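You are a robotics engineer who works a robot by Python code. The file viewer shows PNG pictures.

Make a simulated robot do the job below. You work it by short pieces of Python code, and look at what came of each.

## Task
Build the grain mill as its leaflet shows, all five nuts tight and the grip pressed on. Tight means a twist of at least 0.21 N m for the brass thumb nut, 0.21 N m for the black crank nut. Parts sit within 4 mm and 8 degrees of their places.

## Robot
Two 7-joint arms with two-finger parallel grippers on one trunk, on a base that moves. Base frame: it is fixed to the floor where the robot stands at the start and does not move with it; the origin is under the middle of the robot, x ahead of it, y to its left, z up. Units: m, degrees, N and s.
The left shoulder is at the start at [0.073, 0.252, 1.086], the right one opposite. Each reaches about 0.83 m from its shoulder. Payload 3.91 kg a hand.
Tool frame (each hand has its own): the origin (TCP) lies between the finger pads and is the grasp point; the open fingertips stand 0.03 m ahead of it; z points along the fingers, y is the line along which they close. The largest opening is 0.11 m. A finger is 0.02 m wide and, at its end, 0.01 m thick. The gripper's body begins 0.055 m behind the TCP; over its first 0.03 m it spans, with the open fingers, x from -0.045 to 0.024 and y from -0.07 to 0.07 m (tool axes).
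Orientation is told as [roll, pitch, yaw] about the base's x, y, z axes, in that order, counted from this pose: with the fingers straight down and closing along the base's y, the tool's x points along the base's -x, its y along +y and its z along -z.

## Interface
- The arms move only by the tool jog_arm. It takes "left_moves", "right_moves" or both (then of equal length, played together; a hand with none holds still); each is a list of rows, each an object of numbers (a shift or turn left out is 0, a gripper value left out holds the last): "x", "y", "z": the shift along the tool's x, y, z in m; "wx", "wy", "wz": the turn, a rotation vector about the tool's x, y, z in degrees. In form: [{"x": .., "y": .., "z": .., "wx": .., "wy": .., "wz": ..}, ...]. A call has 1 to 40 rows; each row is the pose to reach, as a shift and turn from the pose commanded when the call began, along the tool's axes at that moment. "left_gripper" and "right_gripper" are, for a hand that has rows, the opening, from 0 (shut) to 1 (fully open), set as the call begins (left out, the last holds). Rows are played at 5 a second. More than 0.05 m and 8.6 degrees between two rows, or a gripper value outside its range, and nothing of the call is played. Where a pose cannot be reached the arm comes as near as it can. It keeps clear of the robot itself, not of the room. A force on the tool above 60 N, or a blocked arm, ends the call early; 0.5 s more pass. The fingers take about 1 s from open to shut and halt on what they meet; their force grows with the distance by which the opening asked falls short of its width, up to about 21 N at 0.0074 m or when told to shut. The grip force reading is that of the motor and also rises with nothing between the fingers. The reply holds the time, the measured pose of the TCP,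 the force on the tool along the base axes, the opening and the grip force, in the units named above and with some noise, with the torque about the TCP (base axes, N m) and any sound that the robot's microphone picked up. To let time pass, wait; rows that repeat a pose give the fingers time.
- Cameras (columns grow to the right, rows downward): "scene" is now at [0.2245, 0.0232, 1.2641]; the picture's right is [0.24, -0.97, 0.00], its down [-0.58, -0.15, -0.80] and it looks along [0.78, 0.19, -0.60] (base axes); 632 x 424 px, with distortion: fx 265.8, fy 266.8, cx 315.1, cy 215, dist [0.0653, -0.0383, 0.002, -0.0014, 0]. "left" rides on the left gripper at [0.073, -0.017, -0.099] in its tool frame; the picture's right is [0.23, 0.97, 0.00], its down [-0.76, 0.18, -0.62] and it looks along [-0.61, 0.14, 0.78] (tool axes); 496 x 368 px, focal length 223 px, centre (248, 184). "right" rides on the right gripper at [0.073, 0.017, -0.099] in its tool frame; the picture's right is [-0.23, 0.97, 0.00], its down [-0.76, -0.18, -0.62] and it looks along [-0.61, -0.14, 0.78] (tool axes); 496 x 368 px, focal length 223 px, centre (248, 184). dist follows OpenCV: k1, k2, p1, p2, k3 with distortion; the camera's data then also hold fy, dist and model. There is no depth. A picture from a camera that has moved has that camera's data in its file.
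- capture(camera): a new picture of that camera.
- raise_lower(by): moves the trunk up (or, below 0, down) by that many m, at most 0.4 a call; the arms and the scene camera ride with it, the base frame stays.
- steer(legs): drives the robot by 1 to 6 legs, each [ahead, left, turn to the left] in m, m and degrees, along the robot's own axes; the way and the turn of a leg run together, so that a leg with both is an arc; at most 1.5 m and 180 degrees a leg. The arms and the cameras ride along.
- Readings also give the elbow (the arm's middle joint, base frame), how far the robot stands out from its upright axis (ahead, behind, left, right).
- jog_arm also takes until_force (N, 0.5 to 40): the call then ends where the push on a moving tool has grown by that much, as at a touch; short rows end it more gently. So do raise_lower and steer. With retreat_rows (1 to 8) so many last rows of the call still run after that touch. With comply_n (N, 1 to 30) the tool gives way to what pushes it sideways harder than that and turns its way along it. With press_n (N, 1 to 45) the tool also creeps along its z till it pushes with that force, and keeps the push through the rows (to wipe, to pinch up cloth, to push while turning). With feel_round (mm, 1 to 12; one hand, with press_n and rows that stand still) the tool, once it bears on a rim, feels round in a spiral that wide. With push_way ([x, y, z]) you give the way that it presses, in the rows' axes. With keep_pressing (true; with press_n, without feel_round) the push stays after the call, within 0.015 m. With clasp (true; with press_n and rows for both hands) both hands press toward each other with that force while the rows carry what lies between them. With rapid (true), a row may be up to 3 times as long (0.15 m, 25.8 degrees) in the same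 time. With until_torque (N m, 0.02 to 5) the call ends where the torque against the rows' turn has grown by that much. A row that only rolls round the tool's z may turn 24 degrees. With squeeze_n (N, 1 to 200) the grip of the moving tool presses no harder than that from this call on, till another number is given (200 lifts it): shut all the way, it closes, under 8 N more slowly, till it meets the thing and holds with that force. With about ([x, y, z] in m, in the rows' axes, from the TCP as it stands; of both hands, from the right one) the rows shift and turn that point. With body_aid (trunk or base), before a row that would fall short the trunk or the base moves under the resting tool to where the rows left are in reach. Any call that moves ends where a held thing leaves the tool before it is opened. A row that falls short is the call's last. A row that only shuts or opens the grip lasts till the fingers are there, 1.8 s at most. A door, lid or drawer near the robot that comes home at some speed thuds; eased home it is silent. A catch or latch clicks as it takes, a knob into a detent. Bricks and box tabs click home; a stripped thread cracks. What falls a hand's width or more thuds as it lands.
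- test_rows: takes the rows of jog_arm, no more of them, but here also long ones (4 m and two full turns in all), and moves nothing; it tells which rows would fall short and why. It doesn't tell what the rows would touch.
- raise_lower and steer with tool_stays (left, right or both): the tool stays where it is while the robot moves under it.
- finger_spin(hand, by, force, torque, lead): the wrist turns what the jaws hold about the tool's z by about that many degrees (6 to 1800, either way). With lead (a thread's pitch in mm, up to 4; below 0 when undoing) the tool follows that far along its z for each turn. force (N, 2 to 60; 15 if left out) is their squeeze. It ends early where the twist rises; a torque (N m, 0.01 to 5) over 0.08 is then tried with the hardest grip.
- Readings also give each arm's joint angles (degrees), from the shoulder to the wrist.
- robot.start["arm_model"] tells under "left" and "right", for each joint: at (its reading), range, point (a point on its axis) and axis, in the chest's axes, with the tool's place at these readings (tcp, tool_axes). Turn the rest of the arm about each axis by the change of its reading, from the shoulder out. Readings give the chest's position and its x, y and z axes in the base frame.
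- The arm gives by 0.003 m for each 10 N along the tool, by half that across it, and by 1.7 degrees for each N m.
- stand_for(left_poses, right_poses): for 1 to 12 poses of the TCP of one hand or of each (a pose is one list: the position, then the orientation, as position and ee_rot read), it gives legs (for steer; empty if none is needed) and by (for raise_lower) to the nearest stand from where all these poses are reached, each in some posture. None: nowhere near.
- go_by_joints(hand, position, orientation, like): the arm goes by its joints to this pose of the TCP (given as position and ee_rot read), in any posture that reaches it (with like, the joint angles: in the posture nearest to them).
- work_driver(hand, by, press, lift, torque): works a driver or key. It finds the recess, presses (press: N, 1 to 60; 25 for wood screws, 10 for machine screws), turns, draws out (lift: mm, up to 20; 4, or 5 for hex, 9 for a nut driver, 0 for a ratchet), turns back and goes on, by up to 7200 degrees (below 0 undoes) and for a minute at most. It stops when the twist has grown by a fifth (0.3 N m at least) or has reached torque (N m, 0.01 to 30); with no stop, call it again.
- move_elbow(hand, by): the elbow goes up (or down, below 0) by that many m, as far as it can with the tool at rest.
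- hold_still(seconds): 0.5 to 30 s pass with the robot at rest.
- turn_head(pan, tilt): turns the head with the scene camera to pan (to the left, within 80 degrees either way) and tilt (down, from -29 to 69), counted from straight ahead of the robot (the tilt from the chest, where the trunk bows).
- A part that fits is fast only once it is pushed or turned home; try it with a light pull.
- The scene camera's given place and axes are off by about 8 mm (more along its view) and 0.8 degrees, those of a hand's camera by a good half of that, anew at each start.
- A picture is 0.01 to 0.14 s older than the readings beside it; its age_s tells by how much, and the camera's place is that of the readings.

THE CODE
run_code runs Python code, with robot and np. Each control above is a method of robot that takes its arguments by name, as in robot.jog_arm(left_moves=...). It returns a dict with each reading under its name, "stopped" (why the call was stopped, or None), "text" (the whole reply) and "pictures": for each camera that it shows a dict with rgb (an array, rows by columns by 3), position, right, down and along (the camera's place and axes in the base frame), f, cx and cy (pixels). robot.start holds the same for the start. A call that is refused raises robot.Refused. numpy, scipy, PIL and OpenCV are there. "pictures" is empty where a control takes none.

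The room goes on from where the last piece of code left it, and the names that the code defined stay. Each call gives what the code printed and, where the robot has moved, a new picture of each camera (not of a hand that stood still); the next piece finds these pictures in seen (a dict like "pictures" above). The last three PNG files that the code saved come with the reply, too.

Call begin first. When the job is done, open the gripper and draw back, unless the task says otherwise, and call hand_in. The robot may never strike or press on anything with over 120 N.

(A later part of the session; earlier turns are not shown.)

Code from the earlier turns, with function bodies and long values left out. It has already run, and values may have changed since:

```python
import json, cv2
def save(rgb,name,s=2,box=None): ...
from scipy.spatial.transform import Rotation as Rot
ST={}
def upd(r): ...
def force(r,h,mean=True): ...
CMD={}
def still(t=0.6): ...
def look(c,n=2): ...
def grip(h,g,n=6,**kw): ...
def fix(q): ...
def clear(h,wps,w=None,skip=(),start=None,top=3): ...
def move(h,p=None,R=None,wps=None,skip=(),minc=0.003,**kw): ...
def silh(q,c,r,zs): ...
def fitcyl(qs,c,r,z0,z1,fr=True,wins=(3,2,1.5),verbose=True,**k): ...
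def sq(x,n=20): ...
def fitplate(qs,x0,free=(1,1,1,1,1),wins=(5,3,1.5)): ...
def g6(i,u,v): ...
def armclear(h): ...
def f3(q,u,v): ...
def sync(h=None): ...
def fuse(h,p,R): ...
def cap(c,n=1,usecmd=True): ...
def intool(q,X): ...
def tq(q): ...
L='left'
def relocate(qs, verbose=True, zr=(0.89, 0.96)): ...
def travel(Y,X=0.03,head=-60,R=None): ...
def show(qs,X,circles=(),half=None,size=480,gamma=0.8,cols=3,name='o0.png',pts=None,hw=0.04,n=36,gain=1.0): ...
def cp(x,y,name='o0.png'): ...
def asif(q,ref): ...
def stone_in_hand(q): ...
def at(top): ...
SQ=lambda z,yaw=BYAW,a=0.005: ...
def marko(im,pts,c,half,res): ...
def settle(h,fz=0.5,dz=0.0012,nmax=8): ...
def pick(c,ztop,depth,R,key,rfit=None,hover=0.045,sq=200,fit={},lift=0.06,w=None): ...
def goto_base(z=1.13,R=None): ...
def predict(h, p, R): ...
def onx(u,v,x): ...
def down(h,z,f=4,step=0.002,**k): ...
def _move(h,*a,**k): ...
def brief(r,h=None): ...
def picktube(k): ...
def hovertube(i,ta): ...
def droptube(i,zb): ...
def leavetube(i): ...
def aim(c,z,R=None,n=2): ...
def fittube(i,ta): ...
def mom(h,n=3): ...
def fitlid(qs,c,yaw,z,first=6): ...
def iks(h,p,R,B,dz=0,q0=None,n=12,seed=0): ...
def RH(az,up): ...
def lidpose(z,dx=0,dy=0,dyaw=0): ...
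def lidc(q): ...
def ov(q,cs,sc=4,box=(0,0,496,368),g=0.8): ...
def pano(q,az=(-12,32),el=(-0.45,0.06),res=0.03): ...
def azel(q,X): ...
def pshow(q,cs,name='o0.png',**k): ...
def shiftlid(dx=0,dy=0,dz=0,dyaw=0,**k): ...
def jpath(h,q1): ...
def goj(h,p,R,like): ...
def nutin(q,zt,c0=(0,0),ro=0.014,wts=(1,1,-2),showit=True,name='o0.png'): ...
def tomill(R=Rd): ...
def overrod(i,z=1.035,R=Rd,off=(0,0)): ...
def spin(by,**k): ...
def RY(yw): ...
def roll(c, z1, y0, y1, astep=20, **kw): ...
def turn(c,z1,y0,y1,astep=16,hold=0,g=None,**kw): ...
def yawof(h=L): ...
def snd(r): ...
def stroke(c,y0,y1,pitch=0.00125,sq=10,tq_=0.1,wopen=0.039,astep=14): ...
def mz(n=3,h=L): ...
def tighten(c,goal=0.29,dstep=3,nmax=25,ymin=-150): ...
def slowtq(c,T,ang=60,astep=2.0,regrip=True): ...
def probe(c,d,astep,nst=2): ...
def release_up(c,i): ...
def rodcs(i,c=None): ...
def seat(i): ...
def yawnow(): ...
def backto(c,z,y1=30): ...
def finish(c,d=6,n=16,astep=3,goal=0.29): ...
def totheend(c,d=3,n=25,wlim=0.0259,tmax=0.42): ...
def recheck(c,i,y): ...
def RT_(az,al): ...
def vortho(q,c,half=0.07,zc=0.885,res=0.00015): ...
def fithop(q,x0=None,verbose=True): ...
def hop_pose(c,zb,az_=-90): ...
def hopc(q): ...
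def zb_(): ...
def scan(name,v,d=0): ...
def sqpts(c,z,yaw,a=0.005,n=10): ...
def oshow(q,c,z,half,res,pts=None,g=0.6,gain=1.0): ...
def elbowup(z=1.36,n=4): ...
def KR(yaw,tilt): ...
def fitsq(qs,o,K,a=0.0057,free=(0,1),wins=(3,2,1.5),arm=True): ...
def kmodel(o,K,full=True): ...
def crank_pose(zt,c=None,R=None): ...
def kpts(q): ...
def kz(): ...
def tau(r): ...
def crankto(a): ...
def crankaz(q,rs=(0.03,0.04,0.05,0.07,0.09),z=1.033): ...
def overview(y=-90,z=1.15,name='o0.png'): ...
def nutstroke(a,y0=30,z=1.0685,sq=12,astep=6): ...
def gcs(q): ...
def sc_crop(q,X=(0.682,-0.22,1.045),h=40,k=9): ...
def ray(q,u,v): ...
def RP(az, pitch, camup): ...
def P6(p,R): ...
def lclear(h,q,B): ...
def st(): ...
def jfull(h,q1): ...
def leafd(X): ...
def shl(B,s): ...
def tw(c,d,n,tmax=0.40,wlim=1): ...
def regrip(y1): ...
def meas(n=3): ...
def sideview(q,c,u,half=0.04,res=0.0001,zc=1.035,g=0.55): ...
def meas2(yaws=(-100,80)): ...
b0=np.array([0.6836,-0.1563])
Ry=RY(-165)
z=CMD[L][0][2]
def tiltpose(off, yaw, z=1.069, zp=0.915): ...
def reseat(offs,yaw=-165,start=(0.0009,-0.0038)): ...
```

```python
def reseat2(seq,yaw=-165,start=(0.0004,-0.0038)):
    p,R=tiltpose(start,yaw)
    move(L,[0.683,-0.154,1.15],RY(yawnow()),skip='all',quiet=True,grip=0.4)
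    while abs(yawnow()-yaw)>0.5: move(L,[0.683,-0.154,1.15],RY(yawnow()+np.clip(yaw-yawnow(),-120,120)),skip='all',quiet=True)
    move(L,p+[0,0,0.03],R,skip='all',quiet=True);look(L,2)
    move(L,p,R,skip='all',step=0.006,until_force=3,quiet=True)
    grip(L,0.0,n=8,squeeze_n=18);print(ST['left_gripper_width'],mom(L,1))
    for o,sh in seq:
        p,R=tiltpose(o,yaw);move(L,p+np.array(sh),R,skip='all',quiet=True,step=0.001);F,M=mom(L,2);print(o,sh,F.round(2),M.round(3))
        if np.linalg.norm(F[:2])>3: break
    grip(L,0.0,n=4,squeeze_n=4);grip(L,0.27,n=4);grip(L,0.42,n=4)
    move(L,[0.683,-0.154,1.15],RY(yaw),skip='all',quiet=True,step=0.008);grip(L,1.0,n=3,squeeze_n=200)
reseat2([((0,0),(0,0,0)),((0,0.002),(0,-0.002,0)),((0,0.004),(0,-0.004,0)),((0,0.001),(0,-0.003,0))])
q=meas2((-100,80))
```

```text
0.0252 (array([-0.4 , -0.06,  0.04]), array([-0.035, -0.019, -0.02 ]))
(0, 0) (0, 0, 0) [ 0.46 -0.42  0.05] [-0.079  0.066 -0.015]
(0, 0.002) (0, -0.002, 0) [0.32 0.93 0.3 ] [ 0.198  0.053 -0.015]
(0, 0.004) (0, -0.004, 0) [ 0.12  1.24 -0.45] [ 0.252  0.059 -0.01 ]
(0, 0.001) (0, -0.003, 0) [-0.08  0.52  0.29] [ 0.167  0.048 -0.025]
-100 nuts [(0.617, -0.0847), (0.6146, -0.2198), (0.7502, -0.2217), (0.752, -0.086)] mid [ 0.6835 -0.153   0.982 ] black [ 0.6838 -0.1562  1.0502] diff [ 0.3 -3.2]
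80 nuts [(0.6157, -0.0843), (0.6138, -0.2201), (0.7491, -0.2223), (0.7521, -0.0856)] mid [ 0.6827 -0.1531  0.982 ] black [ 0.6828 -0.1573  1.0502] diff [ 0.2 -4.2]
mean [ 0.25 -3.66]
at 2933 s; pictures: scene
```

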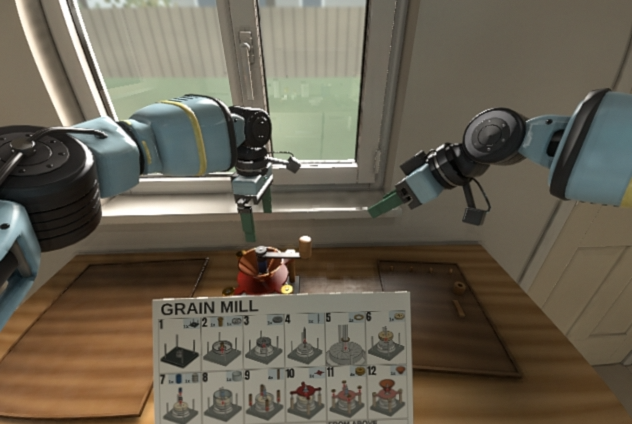

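```python
while abs(yawnow()+10)>0.5: move(L,[0.683,-0.154,1.15],RY(yawnow()+np.clip(-10-yawnow(),-120,120)),skip='all',quiet=True)
move(L,[0.675,-0.175,1.17],RY(-10),quiet=True,step=0.012);qo=look(L,3)
im=oshow(qo,[0.683,-0.175],1.033,0.13,0.0003,[[0.6832+s*0.009+r*np.cos(np.radians(-91)),-0.1558+r*np.sin(np.radians(-91))] for s in(-1,1) for r in np.arange(0.02,0.1,0.005)],g=0.7);save(im,'s0.png',1)
qs=cap('scene',3)
im=np.clip(qs['rgb'],0,255).astype(np.uint8)[215:424,140:430];save(cv2.resize(im,None,fx=4,fy=4,interpolation=cv2.INTER_CUBIC),'s1.png',1)
```

```text
at 2938 s; pictures: scene, left, s0.png, s1.png
```

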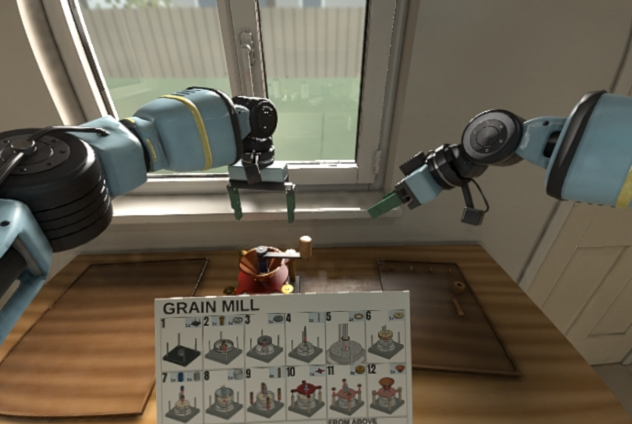

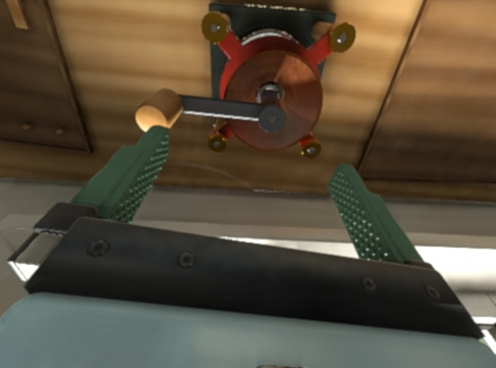

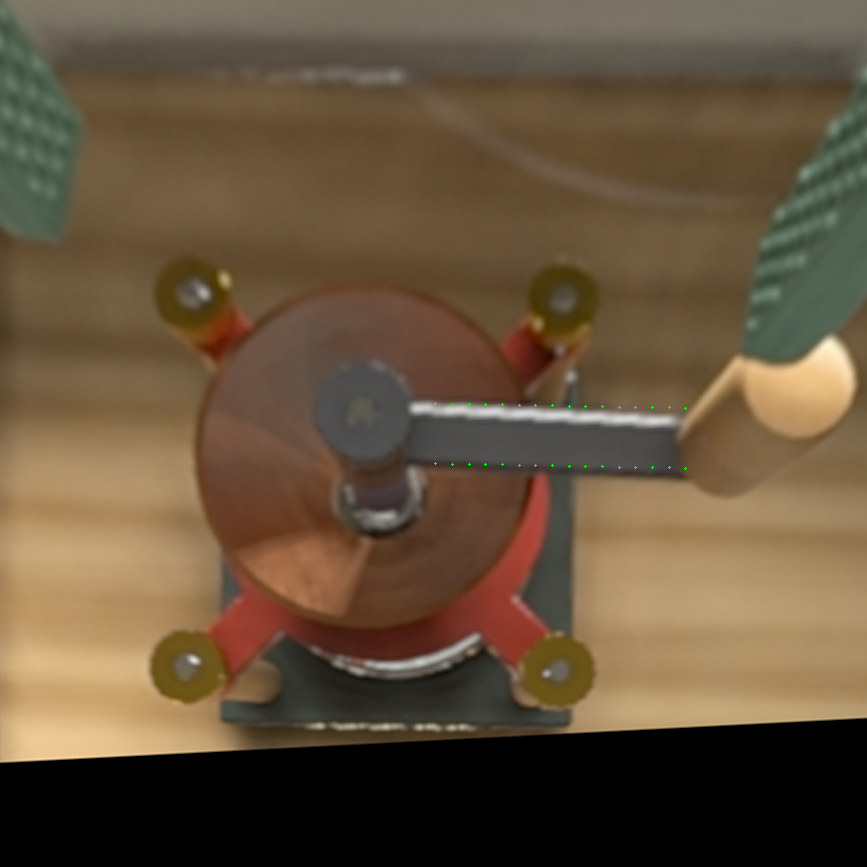

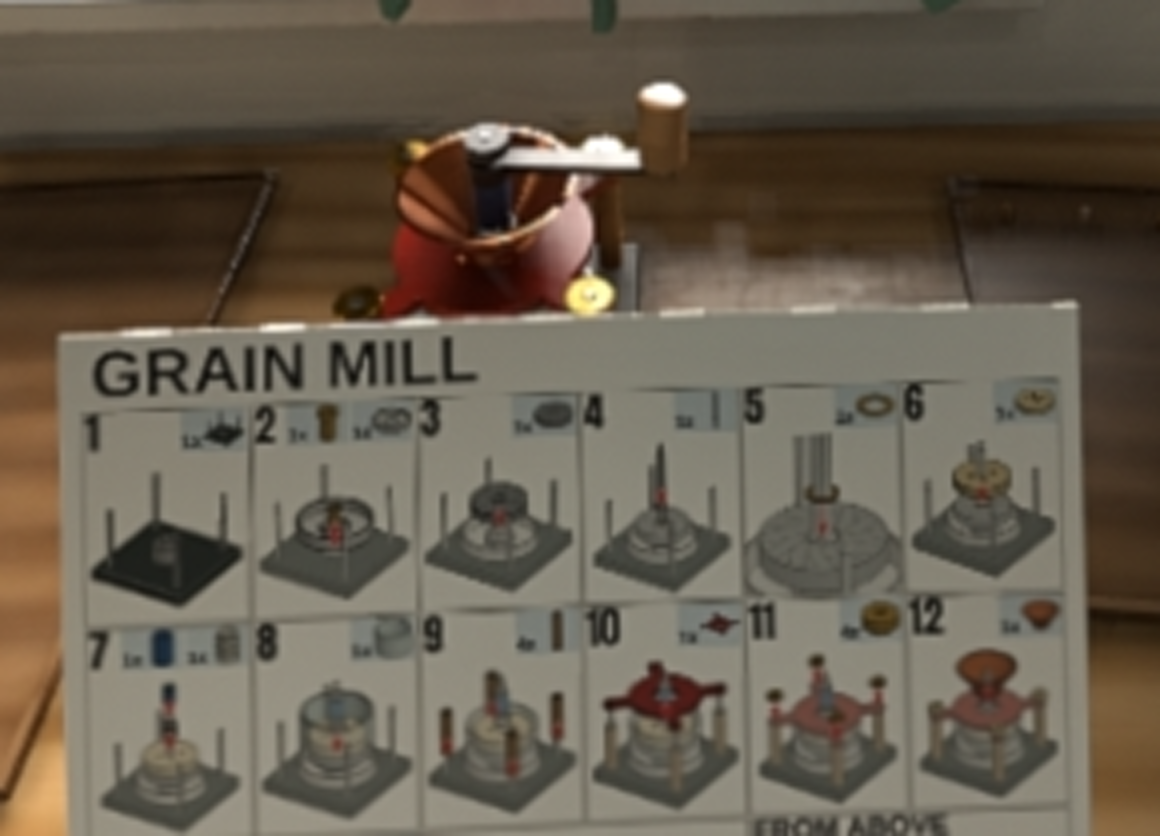

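```python
Rl=Rot.from_rotvec([0,np.radians(-30),0]).as_matrix()@RY(-20)
wl=[([0.66,-0.12,1.22],Rl),([0.55,0.14,1.26],Rl)]
print(clear(L,wl),[predict(L,np.array(p),R) for p,R in wl])
move(L,wps=wl,step=0.025,grip=1.0);print(armclear(L))
wr=[([0.48,-0.60,1.26],RP(10,50,0))]
print(clear('right',wr))
move('right',wps=wr,step=0.025,grip=1.0,squeeze_n=200);print(armclear('right'))
upd(robot.turn_head(pan=12,tilt=33));r=still(2)
print(r['left_gripper_width'],r['right_gripper_width'],force(r,L),force(r,'right'))
```

```text
[('gripin', 0.0618), ('pinin', 0.0908), ('blkin', 0.0957)] [([0.238, 0.229, 0.194], array([ 128.,   40., -111.,   88.,   86.,  -73.,   40.]), array([0.37, 0.12, 1.38])), ([0.321, 0.354, 0.273], array([134.,  82., -98., 106.,  85., -90.,  15.]), array([0.22, 0.29, 1.29]))]
left p [0.5517 0.1395 1.2593] rot [ 11.1 -28.1 -23. ] F [ 0.6 -0.1 -0.5] M [0. 0. 0.] w 0.1098 gf 0.0 elb [0.22 0.29 1.3 ] q [ 149   82 -114  106   86  -88   14]
[0.323, 0.36, 0.274]
[('leaflet', 0.1009), ('gripin', 0.1869), ('pinin', 0.2167)]
right p [ 0.478  -0.5994  1.2599] rot [  0.1 -40.    9.7] F [-0.3  0.3  1.1] M [ 0.02 -0.03  0.02] w 0.11 gf 0.0 elb [ 0.1  -0.79  1.4 ] q [ 145   53 -121  110   95  -54   35]
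[0.446, 0.504, 0.29]
0.1098 0.11 [ 0.1269 -0.0284 -0.04  ] [-0.1038  0.2691 -0.12  ]
at 2947 s; pictures: scene, right, left
```

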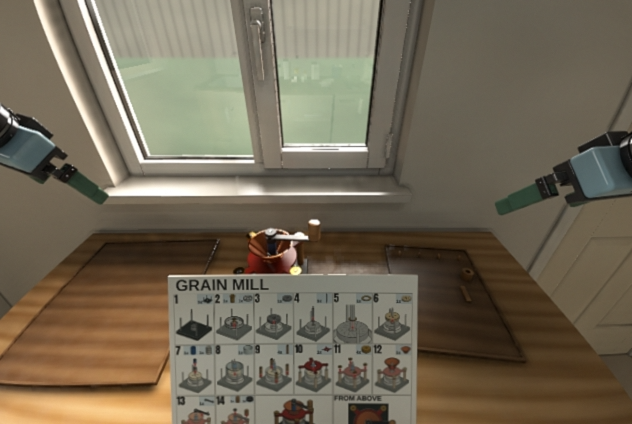

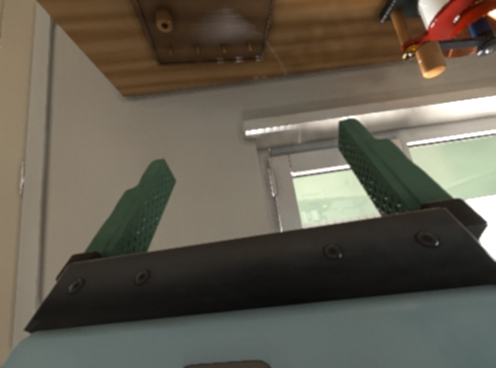

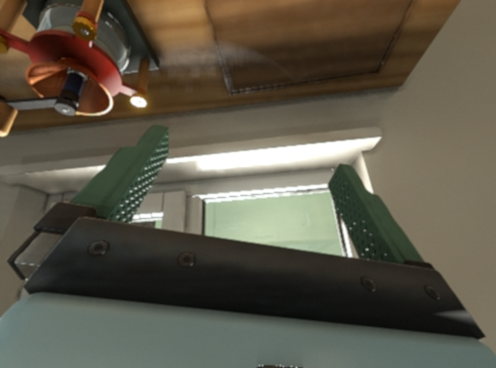

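Request:
hand_in()

```text
Handed in.
```

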